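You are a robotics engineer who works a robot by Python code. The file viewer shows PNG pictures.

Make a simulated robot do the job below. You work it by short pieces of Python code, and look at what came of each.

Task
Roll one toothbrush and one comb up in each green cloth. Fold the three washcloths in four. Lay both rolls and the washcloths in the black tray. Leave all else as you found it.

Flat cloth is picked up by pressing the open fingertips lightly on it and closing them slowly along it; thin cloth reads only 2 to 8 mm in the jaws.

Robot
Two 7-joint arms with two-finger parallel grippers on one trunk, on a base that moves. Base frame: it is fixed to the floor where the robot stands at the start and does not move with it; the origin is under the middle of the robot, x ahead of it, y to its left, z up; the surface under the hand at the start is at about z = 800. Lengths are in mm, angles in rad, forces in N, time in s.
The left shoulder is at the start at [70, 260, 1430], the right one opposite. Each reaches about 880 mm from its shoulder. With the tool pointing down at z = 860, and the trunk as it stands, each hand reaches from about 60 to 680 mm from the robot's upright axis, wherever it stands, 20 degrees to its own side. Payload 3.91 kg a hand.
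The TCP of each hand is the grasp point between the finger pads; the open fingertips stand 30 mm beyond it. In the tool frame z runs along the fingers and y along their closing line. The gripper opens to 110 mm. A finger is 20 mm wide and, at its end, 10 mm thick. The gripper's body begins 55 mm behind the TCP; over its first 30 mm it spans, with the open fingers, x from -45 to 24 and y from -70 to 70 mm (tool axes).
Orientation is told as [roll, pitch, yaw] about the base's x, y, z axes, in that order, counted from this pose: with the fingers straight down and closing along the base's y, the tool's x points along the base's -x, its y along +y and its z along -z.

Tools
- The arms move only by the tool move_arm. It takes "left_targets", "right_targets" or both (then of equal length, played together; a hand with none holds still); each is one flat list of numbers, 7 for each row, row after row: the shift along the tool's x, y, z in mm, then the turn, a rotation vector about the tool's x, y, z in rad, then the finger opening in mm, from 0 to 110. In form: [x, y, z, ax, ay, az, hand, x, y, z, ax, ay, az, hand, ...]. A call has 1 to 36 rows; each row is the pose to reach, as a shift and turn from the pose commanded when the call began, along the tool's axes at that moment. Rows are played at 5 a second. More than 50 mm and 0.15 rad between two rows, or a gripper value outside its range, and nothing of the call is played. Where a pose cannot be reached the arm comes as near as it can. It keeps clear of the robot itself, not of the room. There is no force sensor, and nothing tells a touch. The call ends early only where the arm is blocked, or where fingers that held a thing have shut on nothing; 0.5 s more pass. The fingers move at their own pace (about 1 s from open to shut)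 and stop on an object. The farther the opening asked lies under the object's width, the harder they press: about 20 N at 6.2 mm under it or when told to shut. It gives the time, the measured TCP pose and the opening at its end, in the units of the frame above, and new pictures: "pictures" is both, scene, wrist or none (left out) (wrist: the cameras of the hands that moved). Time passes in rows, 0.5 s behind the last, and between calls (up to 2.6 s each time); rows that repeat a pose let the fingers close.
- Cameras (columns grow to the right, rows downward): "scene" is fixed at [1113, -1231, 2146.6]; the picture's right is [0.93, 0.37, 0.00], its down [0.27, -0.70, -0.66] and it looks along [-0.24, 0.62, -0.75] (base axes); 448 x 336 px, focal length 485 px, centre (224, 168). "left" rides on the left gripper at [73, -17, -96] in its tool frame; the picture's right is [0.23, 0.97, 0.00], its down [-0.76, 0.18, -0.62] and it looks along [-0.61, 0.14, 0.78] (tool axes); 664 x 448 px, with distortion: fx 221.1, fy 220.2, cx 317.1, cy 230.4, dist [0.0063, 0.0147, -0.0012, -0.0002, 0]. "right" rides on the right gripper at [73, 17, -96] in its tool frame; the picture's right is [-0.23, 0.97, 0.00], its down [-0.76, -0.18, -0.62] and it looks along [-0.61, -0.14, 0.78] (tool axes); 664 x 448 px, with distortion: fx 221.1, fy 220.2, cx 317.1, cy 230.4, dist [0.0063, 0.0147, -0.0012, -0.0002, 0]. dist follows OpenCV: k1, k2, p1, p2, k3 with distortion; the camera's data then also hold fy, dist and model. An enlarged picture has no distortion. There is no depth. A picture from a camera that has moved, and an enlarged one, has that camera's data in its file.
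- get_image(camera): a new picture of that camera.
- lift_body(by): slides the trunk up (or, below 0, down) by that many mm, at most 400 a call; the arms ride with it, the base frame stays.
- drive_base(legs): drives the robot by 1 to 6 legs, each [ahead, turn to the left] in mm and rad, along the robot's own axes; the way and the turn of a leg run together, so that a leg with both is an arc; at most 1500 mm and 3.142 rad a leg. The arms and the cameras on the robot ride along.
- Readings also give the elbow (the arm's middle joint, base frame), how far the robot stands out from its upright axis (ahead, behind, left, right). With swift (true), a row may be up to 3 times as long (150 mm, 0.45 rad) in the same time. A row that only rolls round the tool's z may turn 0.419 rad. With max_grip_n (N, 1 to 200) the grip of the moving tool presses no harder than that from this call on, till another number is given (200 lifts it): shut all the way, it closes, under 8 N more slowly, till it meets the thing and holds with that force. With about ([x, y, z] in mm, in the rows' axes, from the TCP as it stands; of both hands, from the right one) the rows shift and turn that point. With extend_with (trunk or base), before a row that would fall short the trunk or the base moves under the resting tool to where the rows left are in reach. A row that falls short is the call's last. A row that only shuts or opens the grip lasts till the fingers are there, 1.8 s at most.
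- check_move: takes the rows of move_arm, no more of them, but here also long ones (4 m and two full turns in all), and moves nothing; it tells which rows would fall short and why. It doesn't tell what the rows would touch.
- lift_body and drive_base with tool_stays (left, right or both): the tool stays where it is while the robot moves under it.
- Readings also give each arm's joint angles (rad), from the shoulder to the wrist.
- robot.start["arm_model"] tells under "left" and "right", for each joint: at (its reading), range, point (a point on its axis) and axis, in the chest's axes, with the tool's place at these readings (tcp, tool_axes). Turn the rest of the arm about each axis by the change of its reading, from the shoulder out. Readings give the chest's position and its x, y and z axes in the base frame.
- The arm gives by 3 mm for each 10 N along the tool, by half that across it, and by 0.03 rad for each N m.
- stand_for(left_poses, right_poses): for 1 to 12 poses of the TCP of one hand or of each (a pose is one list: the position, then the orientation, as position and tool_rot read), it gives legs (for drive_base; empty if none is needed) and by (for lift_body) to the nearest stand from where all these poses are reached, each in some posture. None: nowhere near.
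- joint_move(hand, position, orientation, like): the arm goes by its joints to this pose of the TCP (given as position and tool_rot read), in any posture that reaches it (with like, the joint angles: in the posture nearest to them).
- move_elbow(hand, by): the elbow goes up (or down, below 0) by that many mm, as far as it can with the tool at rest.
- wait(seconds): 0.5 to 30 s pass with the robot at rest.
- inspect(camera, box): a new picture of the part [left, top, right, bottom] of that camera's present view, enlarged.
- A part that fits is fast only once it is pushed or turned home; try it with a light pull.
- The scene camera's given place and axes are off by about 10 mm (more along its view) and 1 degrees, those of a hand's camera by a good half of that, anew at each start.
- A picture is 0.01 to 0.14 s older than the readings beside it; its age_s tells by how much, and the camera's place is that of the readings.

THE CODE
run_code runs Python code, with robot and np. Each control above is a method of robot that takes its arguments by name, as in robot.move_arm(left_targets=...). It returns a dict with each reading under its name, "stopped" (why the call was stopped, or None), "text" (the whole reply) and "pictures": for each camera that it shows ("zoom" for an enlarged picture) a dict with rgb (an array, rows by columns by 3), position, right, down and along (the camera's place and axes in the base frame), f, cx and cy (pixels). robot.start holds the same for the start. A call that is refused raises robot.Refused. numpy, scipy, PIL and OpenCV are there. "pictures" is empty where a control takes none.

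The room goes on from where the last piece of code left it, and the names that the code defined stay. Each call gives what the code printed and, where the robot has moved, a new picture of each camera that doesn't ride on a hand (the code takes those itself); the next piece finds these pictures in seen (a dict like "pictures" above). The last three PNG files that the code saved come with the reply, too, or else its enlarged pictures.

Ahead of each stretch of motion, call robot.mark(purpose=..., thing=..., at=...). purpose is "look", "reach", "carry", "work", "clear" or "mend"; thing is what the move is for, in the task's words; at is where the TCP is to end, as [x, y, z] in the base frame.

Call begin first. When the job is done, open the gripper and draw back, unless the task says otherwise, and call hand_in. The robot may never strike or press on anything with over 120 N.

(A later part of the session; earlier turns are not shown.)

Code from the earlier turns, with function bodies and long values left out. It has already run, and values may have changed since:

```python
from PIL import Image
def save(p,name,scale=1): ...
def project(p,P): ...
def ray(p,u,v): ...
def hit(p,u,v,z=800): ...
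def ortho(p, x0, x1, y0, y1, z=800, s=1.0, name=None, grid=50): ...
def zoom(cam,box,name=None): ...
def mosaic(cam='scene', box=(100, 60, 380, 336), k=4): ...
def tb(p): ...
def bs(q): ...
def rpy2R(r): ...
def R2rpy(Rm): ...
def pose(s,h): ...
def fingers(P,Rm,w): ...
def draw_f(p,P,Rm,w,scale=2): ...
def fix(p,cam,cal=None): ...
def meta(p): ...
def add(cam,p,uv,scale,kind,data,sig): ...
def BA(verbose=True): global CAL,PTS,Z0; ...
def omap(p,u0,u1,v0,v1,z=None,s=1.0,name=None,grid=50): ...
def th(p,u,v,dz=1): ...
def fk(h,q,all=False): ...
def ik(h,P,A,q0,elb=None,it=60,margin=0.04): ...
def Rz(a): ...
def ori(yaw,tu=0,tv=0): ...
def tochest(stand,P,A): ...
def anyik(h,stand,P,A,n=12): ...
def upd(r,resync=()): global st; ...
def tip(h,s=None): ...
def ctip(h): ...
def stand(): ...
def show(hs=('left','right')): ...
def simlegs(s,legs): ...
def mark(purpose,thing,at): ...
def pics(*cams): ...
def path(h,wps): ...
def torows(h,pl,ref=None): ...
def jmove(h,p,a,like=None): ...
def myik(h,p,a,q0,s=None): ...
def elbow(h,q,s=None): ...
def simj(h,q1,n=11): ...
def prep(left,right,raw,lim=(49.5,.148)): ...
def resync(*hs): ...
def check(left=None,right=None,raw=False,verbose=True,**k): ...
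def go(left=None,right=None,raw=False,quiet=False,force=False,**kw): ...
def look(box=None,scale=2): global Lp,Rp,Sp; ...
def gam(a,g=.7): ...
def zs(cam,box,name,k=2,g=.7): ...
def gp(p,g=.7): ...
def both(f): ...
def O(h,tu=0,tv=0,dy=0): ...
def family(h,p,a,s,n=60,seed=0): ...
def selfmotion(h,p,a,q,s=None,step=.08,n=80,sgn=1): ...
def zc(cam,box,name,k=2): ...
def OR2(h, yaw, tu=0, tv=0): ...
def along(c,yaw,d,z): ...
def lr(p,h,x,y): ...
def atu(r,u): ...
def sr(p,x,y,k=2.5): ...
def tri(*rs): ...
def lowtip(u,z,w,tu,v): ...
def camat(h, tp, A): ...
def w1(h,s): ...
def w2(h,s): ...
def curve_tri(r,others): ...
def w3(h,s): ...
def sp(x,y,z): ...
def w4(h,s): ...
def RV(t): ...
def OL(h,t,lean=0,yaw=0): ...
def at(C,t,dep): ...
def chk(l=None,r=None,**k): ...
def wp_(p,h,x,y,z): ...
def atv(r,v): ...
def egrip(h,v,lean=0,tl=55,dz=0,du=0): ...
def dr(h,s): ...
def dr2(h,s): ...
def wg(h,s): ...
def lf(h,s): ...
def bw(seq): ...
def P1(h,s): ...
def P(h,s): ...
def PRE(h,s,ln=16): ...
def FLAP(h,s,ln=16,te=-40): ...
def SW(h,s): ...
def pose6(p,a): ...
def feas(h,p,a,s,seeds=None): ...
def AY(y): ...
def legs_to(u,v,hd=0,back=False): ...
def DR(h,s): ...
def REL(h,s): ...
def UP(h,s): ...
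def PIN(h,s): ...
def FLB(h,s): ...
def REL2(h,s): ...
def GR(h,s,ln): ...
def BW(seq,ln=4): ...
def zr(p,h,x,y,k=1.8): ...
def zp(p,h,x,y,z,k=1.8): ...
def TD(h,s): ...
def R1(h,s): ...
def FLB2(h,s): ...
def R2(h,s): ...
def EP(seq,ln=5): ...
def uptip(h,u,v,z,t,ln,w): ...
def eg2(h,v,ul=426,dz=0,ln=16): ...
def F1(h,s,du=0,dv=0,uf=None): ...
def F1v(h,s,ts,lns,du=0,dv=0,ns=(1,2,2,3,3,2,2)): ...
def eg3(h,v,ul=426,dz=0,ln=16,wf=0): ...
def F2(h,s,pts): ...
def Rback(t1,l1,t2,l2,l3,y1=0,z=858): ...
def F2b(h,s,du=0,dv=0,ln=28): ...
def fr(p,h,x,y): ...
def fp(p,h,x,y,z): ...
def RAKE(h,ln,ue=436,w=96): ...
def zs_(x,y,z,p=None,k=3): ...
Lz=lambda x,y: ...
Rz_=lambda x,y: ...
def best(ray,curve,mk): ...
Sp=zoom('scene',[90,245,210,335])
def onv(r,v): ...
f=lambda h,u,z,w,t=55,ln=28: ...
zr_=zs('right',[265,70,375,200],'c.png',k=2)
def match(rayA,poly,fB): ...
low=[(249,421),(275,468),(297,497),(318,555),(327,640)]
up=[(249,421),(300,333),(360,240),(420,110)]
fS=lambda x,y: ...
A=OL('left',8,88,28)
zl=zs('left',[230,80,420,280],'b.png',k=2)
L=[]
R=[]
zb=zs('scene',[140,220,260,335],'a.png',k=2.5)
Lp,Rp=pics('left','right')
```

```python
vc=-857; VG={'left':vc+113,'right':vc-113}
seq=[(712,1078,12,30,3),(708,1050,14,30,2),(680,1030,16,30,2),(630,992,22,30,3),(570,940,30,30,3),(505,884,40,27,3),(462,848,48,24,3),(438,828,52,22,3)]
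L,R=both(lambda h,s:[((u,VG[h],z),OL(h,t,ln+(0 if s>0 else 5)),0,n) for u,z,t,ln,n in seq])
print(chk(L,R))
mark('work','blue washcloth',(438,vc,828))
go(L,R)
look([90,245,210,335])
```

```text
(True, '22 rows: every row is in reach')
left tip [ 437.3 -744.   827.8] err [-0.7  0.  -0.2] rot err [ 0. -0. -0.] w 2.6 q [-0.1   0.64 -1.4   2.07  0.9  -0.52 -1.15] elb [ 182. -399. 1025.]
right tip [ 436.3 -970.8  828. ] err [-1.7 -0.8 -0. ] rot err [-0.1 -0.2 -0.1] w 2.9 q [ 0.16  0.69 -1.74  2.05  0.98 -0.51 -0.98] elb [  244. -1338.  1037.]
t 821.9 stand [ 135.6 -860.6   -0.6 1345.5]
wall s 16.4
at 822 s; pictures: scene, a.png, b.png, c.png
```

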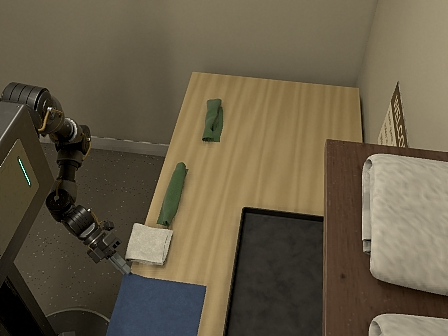

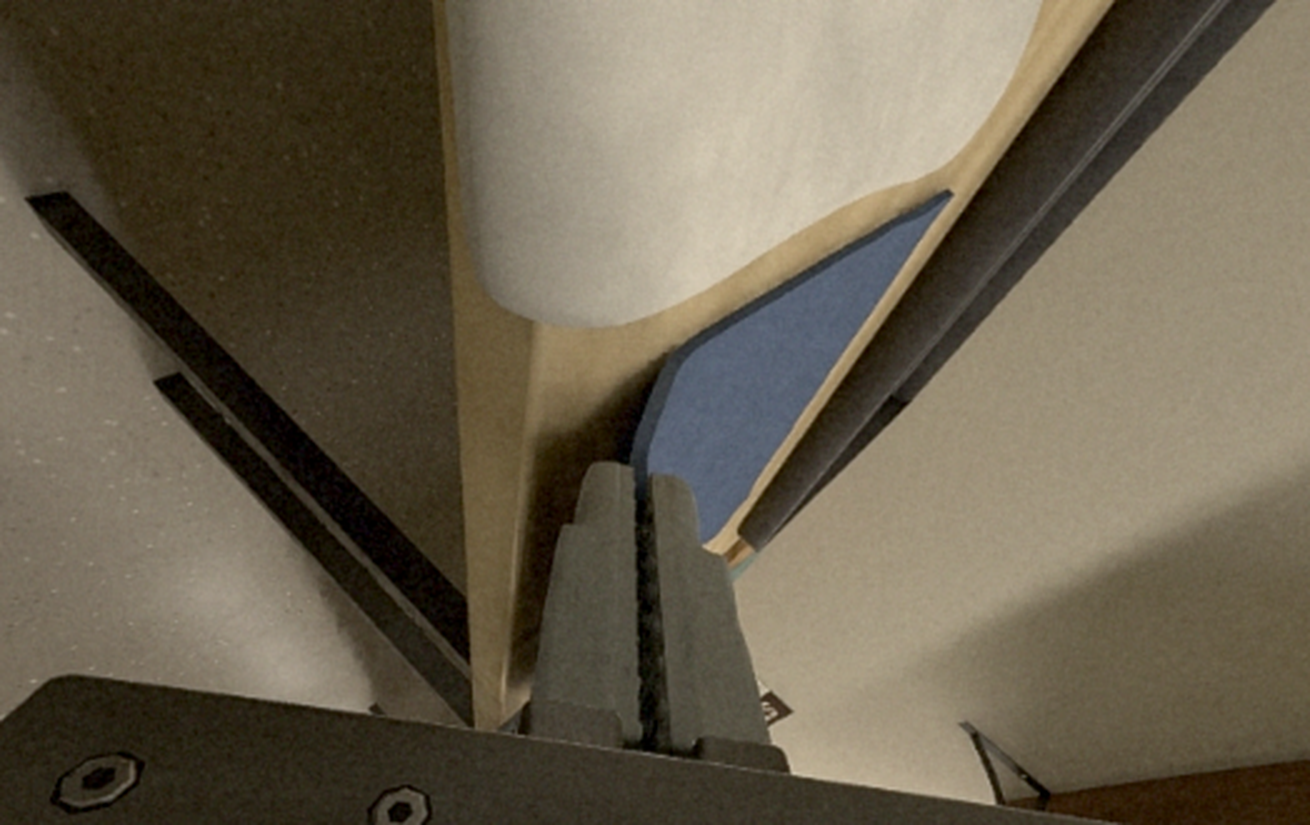

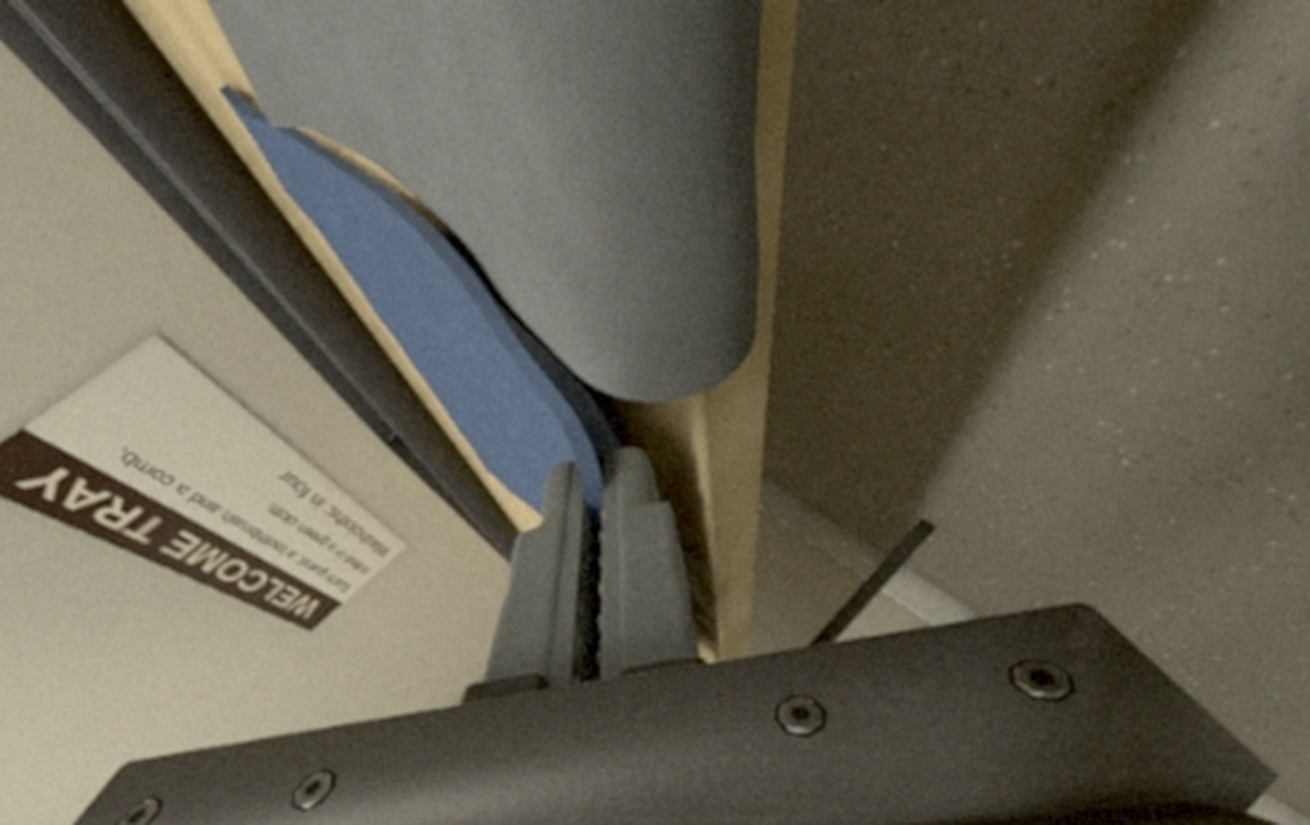

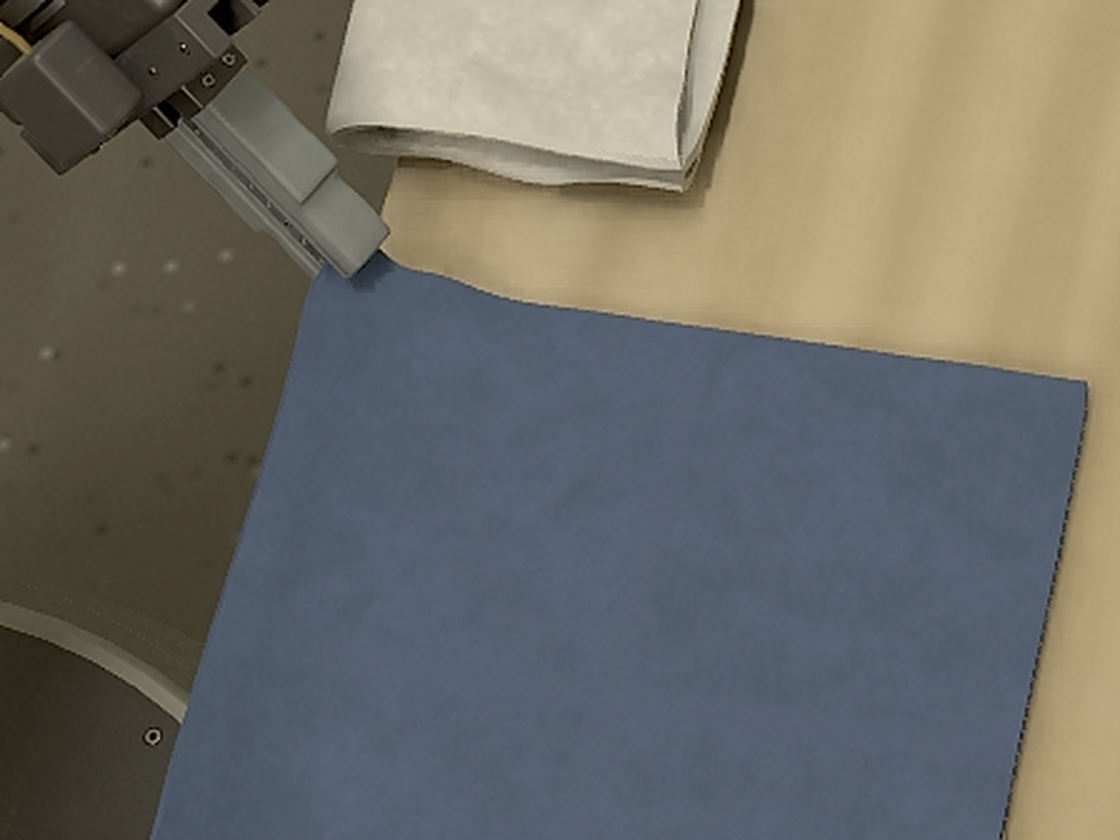

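```python
a=sp(1086,381,803.5); b=sp(1005,835,803.5); c=sp(520,300,803.5); print(a,b,c)
seq=[(452,850,46,25,2),(482,882,35,28,2),(530,900,20,32,3),(585,890,3,30,3),(625,860,-10,27,2)]
L,R=both(lambda h,s:[((u,VG[h],z),OL(h,t,ln+(0 if s>0 else 4)),0,n) for u,z,t,ln,n in seq])
print(chk(L,R))
mark('work','blue washcloth',(655,vc,821))
go(L,R)
look([90,245,210,335])
```

```text
[ 677.9 -738.9  803.5] [ 678.9 -893.5  803.5] [ 487.  -737.3  803.5]
(True, '12 rows: every row is in reach')
left tip [ 625.3 -744.6  859.5] err [ 0.3 -0.6 -0.5] rot err [-0.4  0.   0.2] w 2.6 q [ 1.12  0.52 -1.57  1.44 -1.02  0.08  0.89] elb [ 519. -443. 1195.]
right tip [ 624.9 -969.6  859.6] err [-0.1  0.4 -0.4] rot err [-0.1 -0.  -0.1] w 2.9 q [ 1.24  0.49 -1.85  1.46 -0.77  0.21  0.98] elb [  528. -1278.  1225.]
t 825.1 stand [ 136.8 -860.6   -0.6 1345. ]
wall s 11.7
at 825 s; pictures: scene, a.png, b.png, c.png
```

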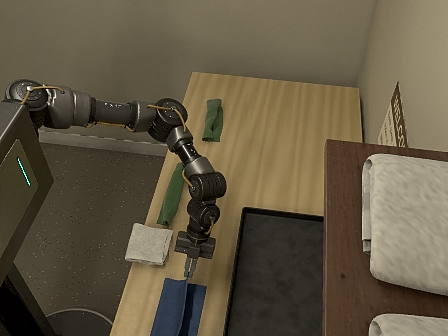

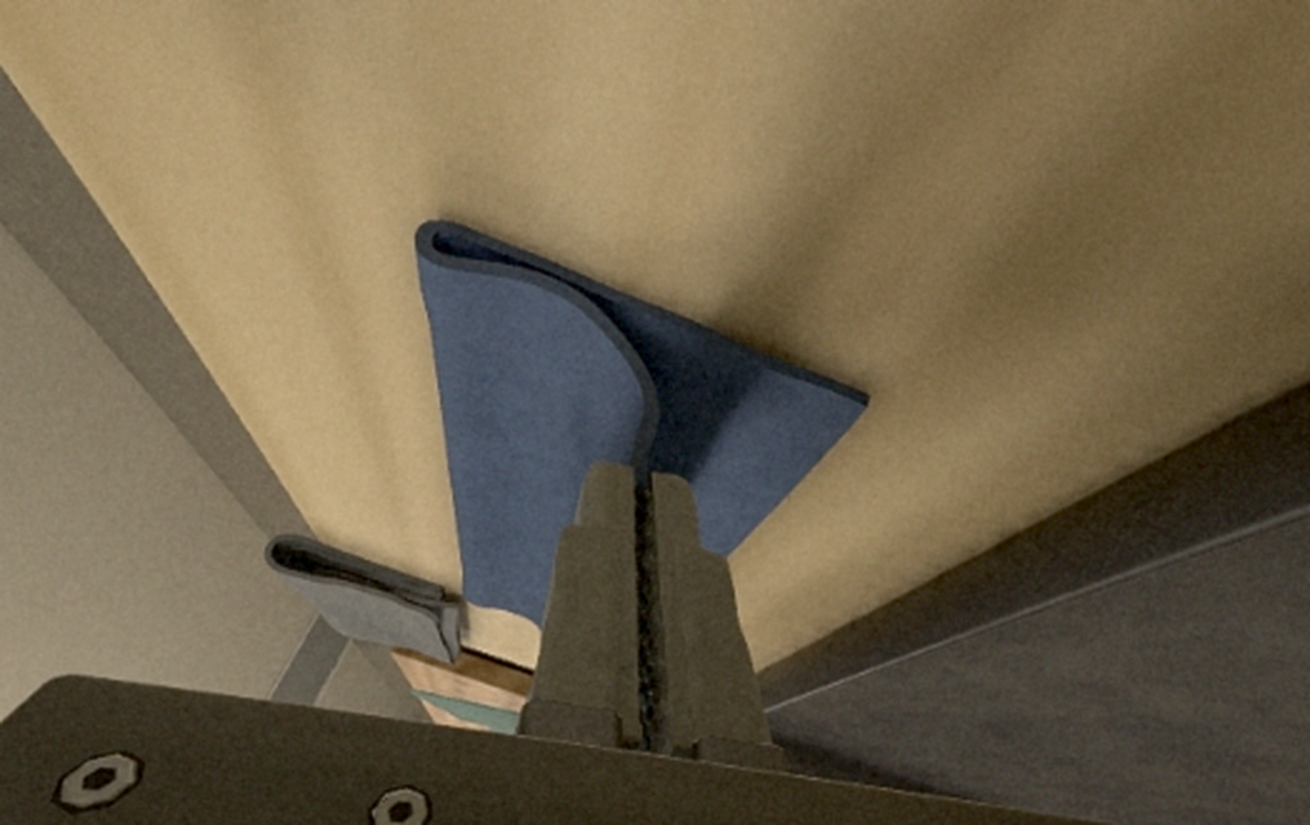

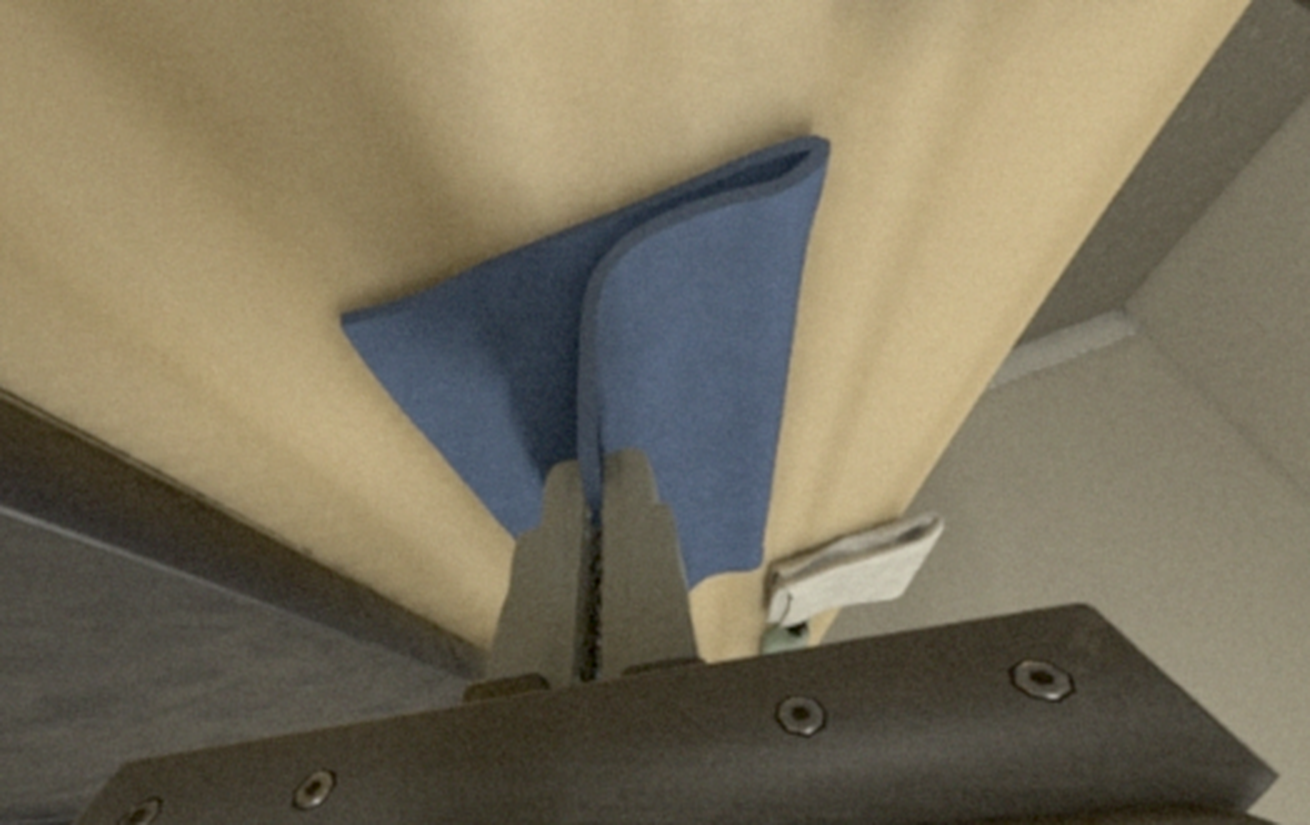

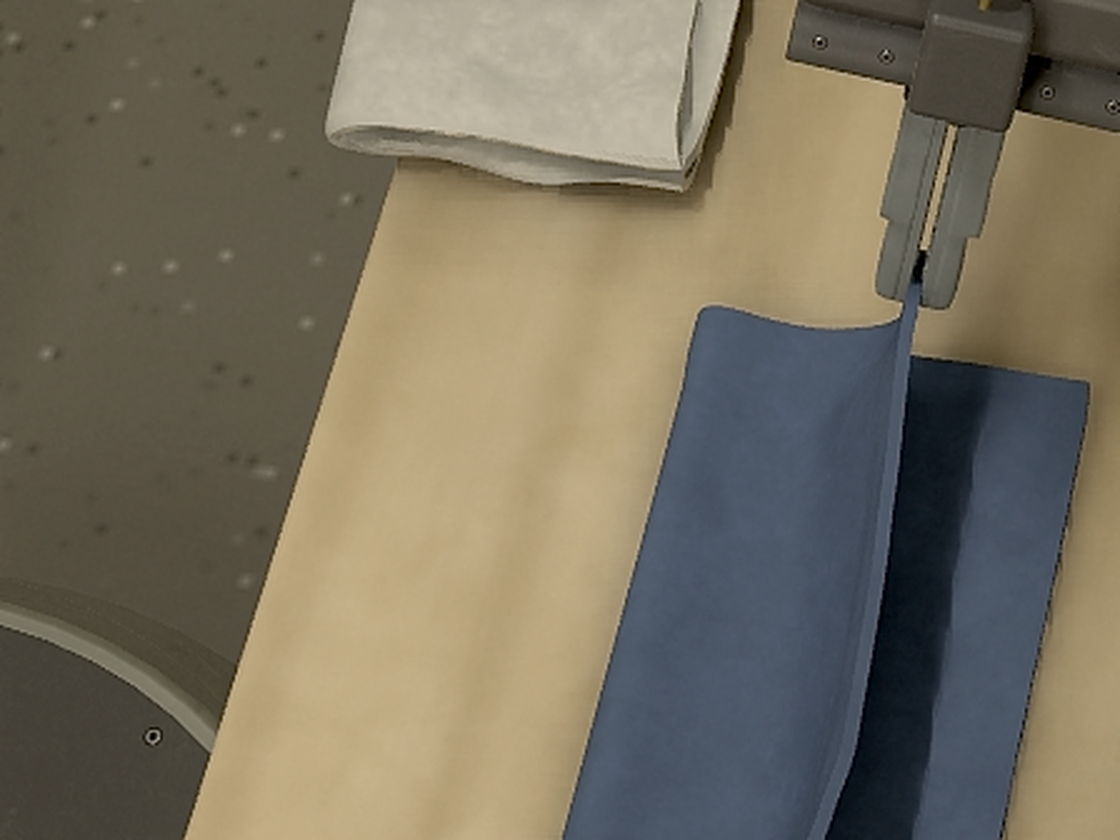

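```python
print('L far',wp_(Lp,'left',868,406,803.5),sp(1089,382,803.5),'R far',wp_(Rp,'right',342,324,803.5))
print('fold L',tri(lr(Lp,'left',415,238),sr(Sp,699,315)),'fold R',tri(lr(Lp,'left',464,603),lr(Rp,'right',830,150)),wp_(Rp,'right',830,150,809),sp(562,835,811))
print('top layer side L',wp_(Lp,'left',520,277,808),'bottom side L',wp_(Lp,'left',660,322,803.5),'top R',wp_(Rp,'right',705,208,808),'bottom R',wp_(Rp,'right',560,243,803.5))
zl=zs('left',[290,140,400,230],'a.png',k=1.6)
zr_=zs('right',[250,130,360,230],'b.png',k=1.6)
```

```text
L far [ 677.7 -739.8  803.5] [ 679.  -739.1  803.5] R far [ 671.4 -995.8  803.5]
fold L (array([ 547.4, -736.9,  809.7]), [0.9, 0.9]) fold R (array([ 547.2, -997.4,  814.9]), [0.1, 0.1]) [ 543.7 -992.8  809. ] [ 546.7 -916.3  811. ]
top layer side L [ 574.6 -737.7  808. ] bottom side L [ 613.8 -738.5  803.5] top R [ 575.  -990.8  808. ] bottom R [ 611.9 -993.7  803.5]
at 825 s; pictures: a.png, b.png
```

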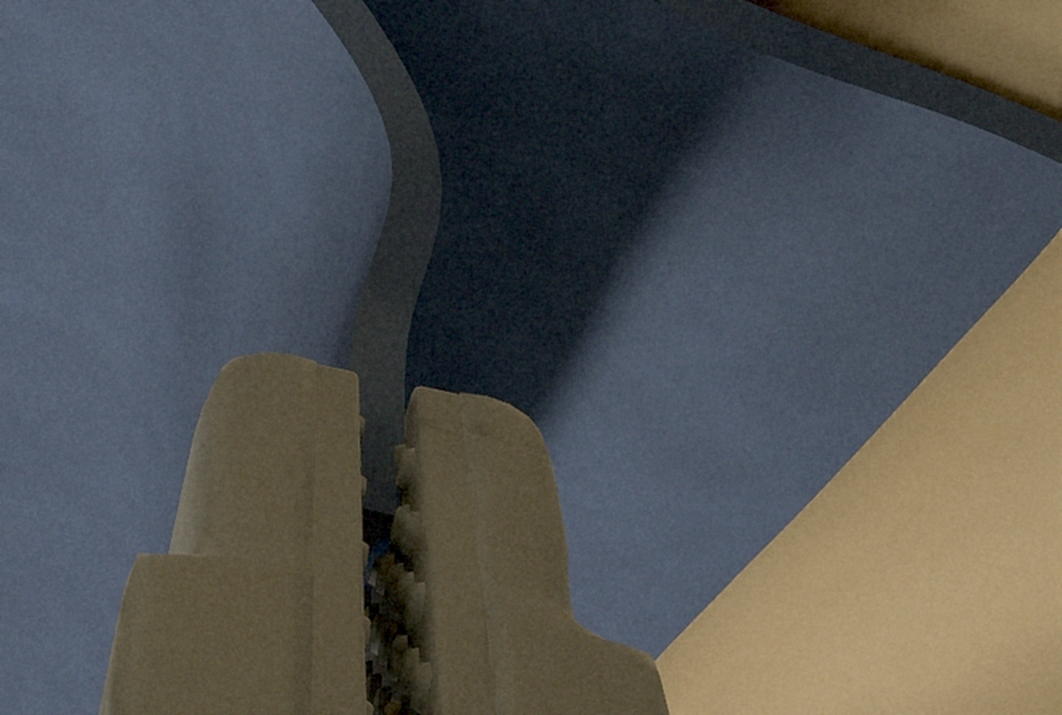

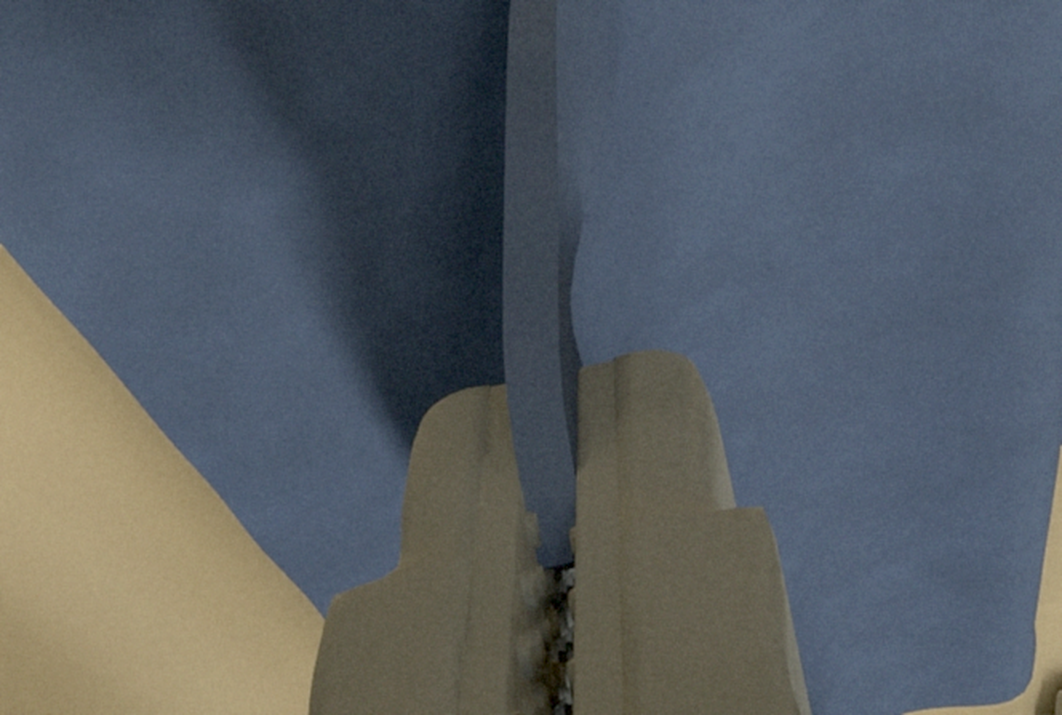

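```python
E={'left':661,'right':650}; VG={'left':-749.5,'right':-976}
L,R=both(lambda h,s:[((E[h]-11,VG[h]+1.5,840),OL(h,-16,24+(0 if s>0 else 4)),0,2),((E[h],VG[h],820),OL(h,-20,22+(0 if s>0 else 6)),0,2)])
go(L,R)
look([90,245,210,335])
```

```text
left tip [ 660.6 -749.3  820.3] err [-0.4  0.2  0.3] rot err [-0.3  0.   0.2] w 2.6 q [ 1.18  0.2  -1.76  0.78 -1.16  0.42  0.68] elb [ 555. -560. 1194.]
right tip [ 649.9 -976.   820.6] err [-0.1  0.   0.6] rot err [-0.3 -0.2 -0.2] w 2.9 q [ 1.23  0.27 -1.96  0.98 -0.88  0.55  0.87] elb [  549. -1199.  1208.]
t 826.6 stand [ 136.2 -860.5   -0.6 1345. ]
wall s 4.2
at 827 s; pictures: scene, a.png, b.png, c.png
```

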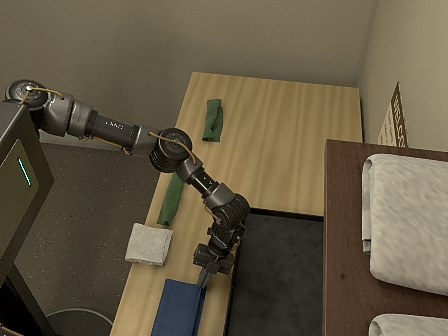

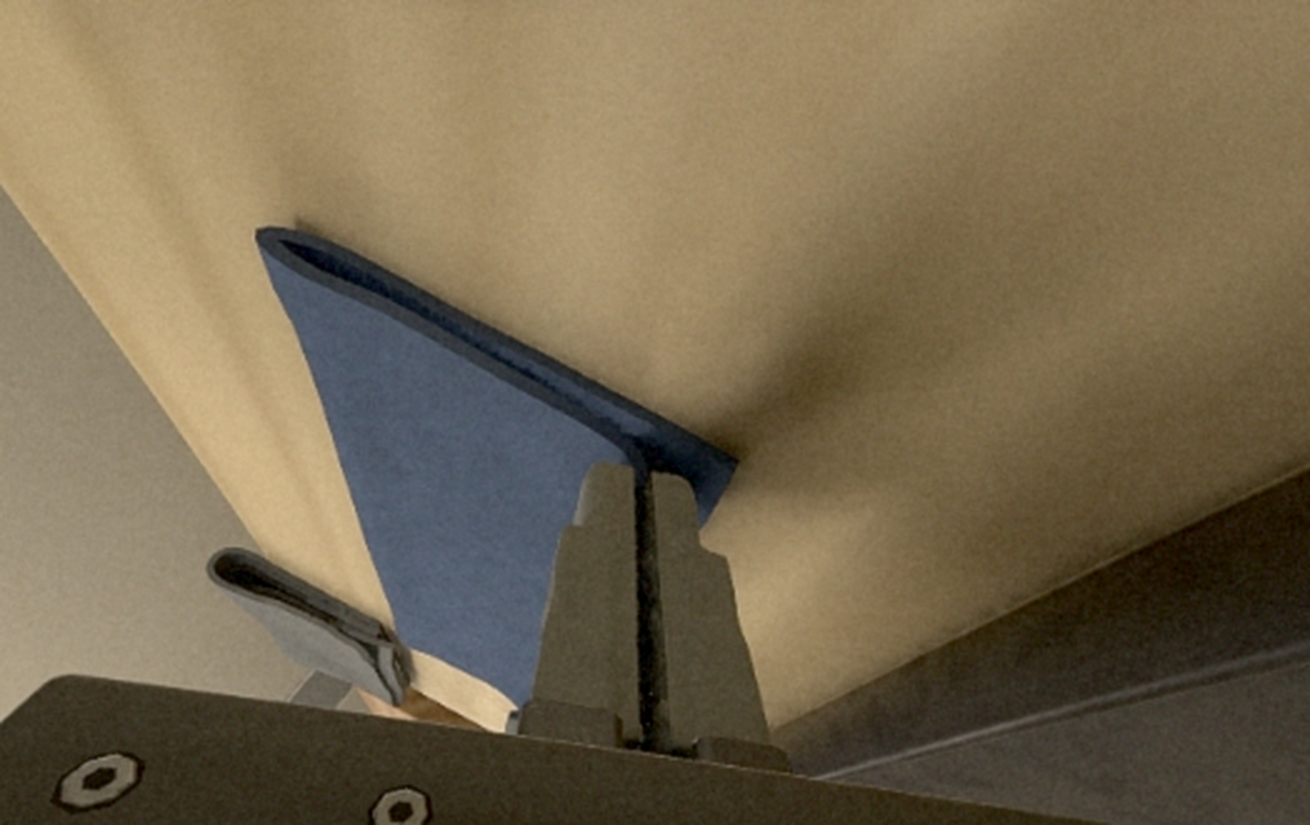

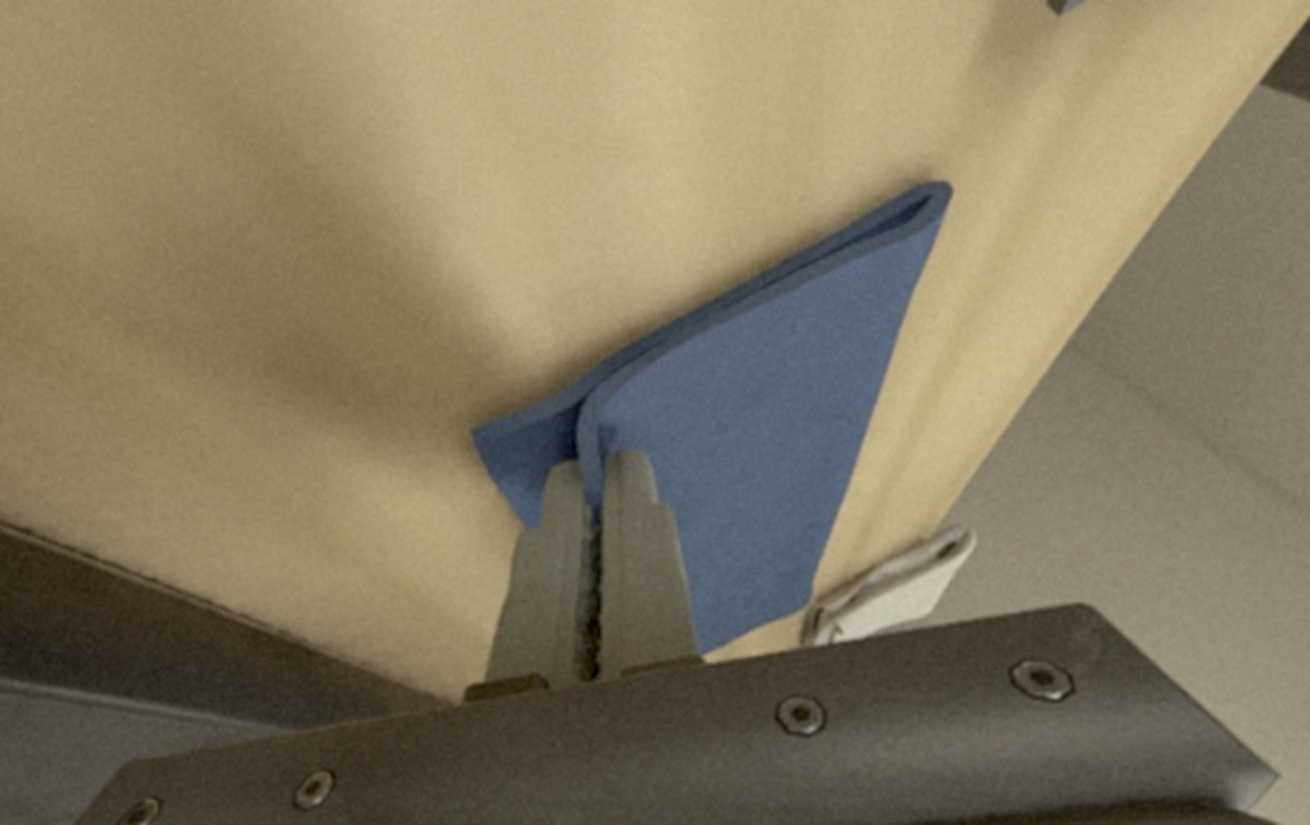

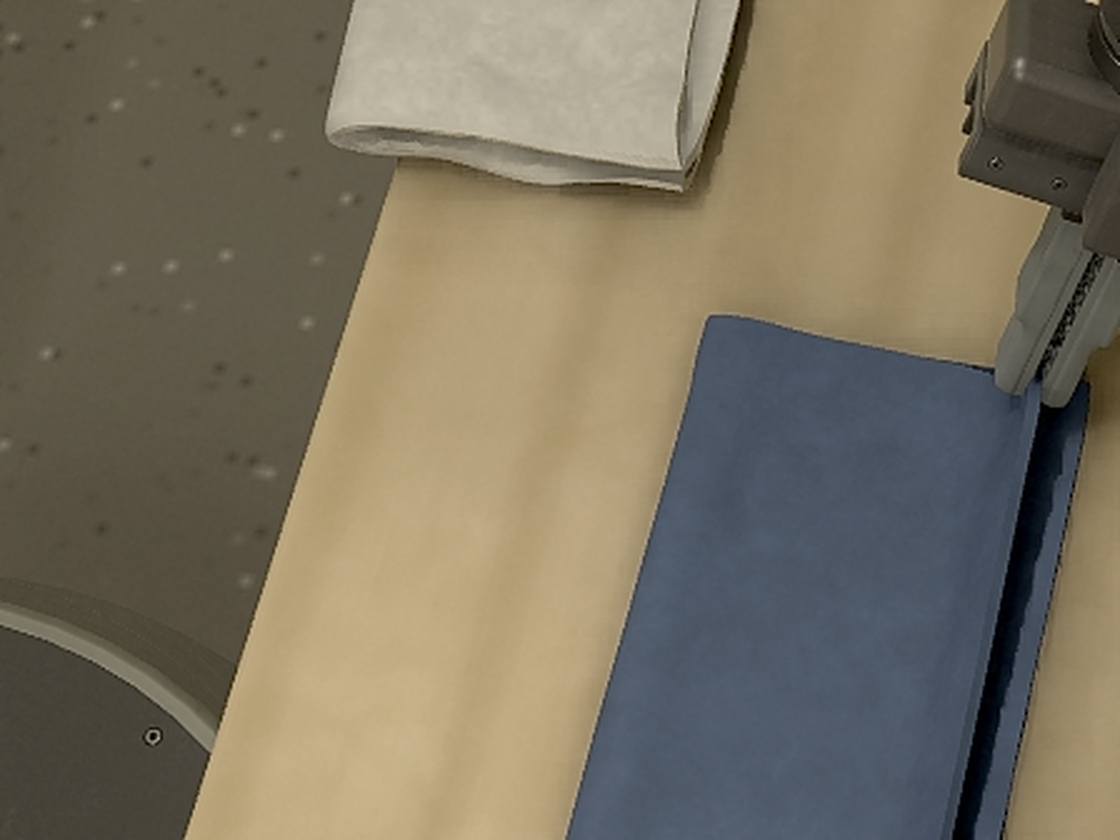

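```python
mark('clear','blue washcloth',(660,vc,870))
ex=lambda s:(0 if s>0 else 6)
L,R=both(lambda h,s:[((E[h]+2,VG[h],820),OL(h,-20,22+ex(s)),0,1),((E[h]+4,VG[h],824),OL(h,-20,22+ex(s)),22,3),((E[h]+16,VG[h],846),OL(h,-16,22+ex(s)),30,2),((E[h]+6,VG[h],872),OL(h,-6,22),40,2)])
go(L,R)
look([90,245,210,335])
```

```text
left tip [ 665.8 -749.4  872.4] err [-1.2  0.1  0.4] rot err [-0.   0.2  0.2] w 40.6 q [ 1.19  0.43 -1.59  1.34 -1.08  0.04  0.88] elb [ 540. -473. 1213.]
right tip [ 655.  -975.5  872.4] err [-1.   0.5  0.4] rot err [ 0.1 -0.1  0. ] w 39.8 q [ 1.32  0.42 -1.87  1.42 -0.88  0.13  1.01] elb [  546. -1251.  1249.]
t 830.0 stand [ 136.3 -860.7   -0.6 1345. ]
wall s 6.0
at 830 s; pictures: scene, a.png, b.png, c.png
```

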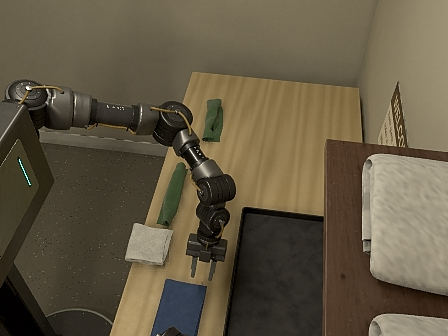

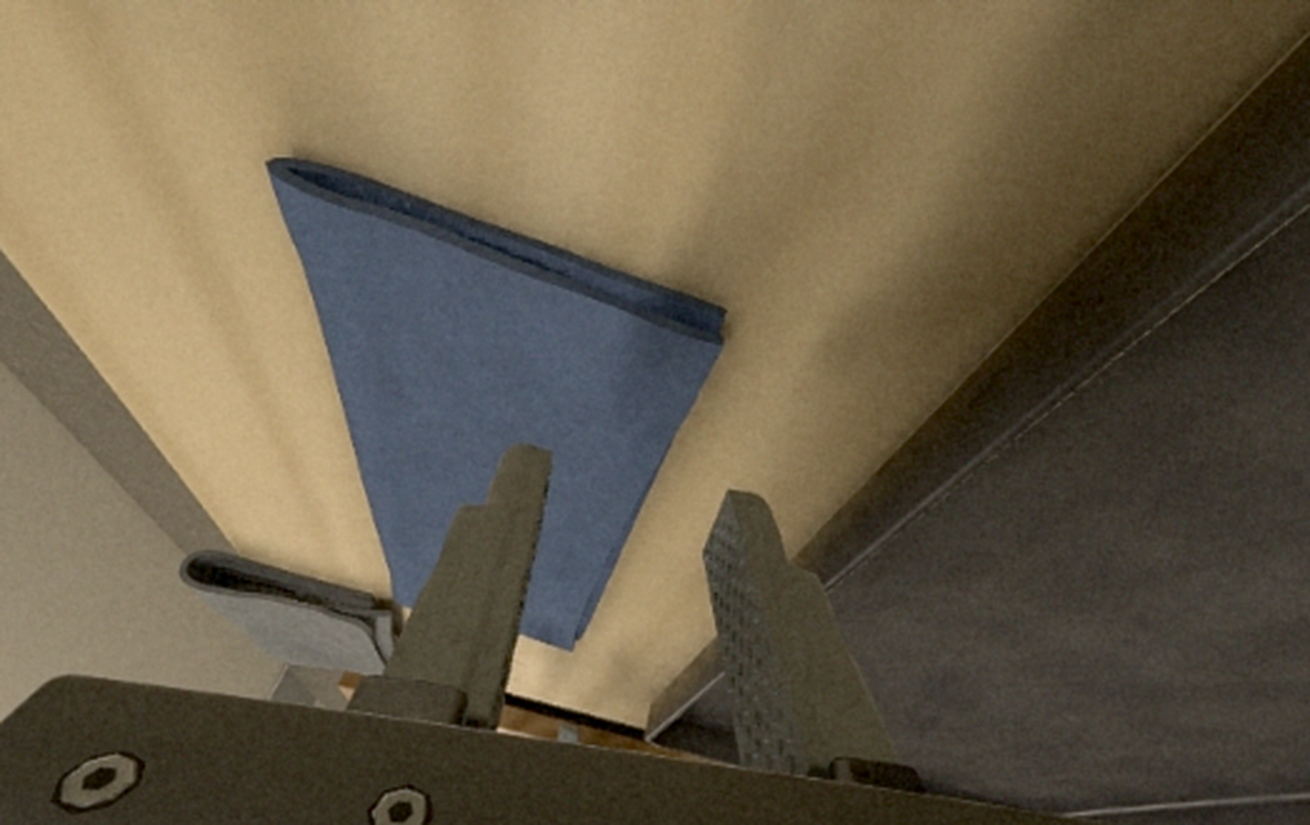

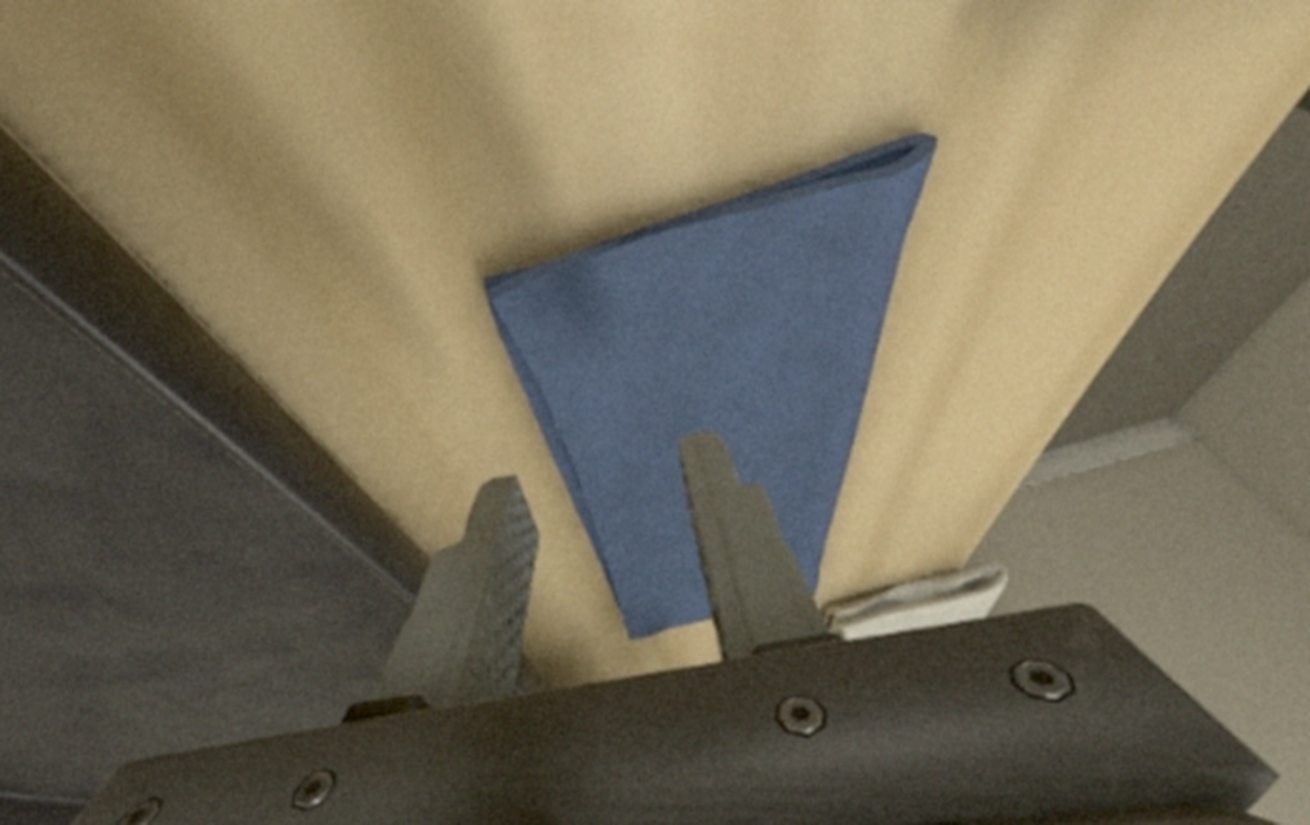

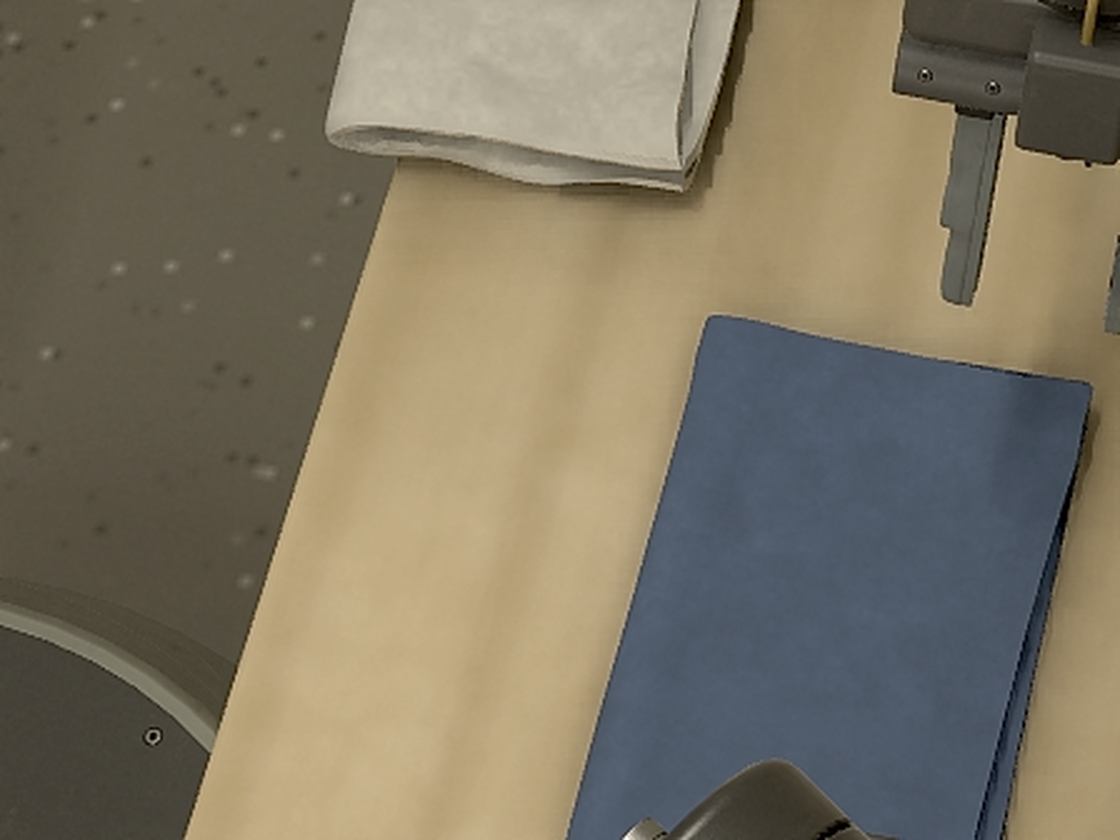

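```python
vc=-860; u0,v0=613.5,-867.5
R=[((636,v0-60,862),OL('right',0,12,-40),80,5),((u0,v0,832),OL('right',0,0,-90),110,6),((u0,v0,812),OL('right',0,0,-90),110,1),((u0,v0,804.5),OL('right',0,0,-90),110,2)]
L=[((555,vc+130,886),OL('left',18,30),42,5),((435,vc+110,868),OL('left',45,30),48,6),((412,vc+95,852),OL('left',50,29),50,1),((392,vc+75,835),OL('left',54,28),52,2)]
ys=np.linspace(0,92.5,7)[1:]
R+=[((u0+(537-u0)*y/92.5,v0+(vc-v0)*y/92.5,804.5),OL('right',0,0,y-90),110,3) for y in ys]
L+=[((392-8*y/92.5,vc+75-33*y/92.5,835-23*y/92.5),OL('left',55,28),54,3) for y in ys]
print(chk(L,R))
mark('work','blue washcloth',(537,vc,804.5))
go(L,R)
look([90,245,210,335])
```

```text
(True, '36 rows: every row is in reach')
left tip [ 383.7 -818.1  811.9] err [-0.3 -0.1 -0.1] rot err [ 0.1 -0.2 -0.3] w 53.6 q [-0.15  0.5  -1.5   1.93  0.93 -0.34 -1.2 ] elb [ 159. -447. 1002.]
right tip [ 536.3 -858.8  806.7] err [-0.7  1.2  2.2] rot err [ 0.2 -0.1 -0.3] w 109.7 q [ 1.25 -0.08 -2.05  1.48 -1.08 -0.28  1.52] elb [  554. -1066.  1213.]
t 838.3 stand [ 135.5 -860.4   -0.6 1345.3]
wall s 19.6
at 838 s; pictures: scene, a.png, b.png, c.png
```

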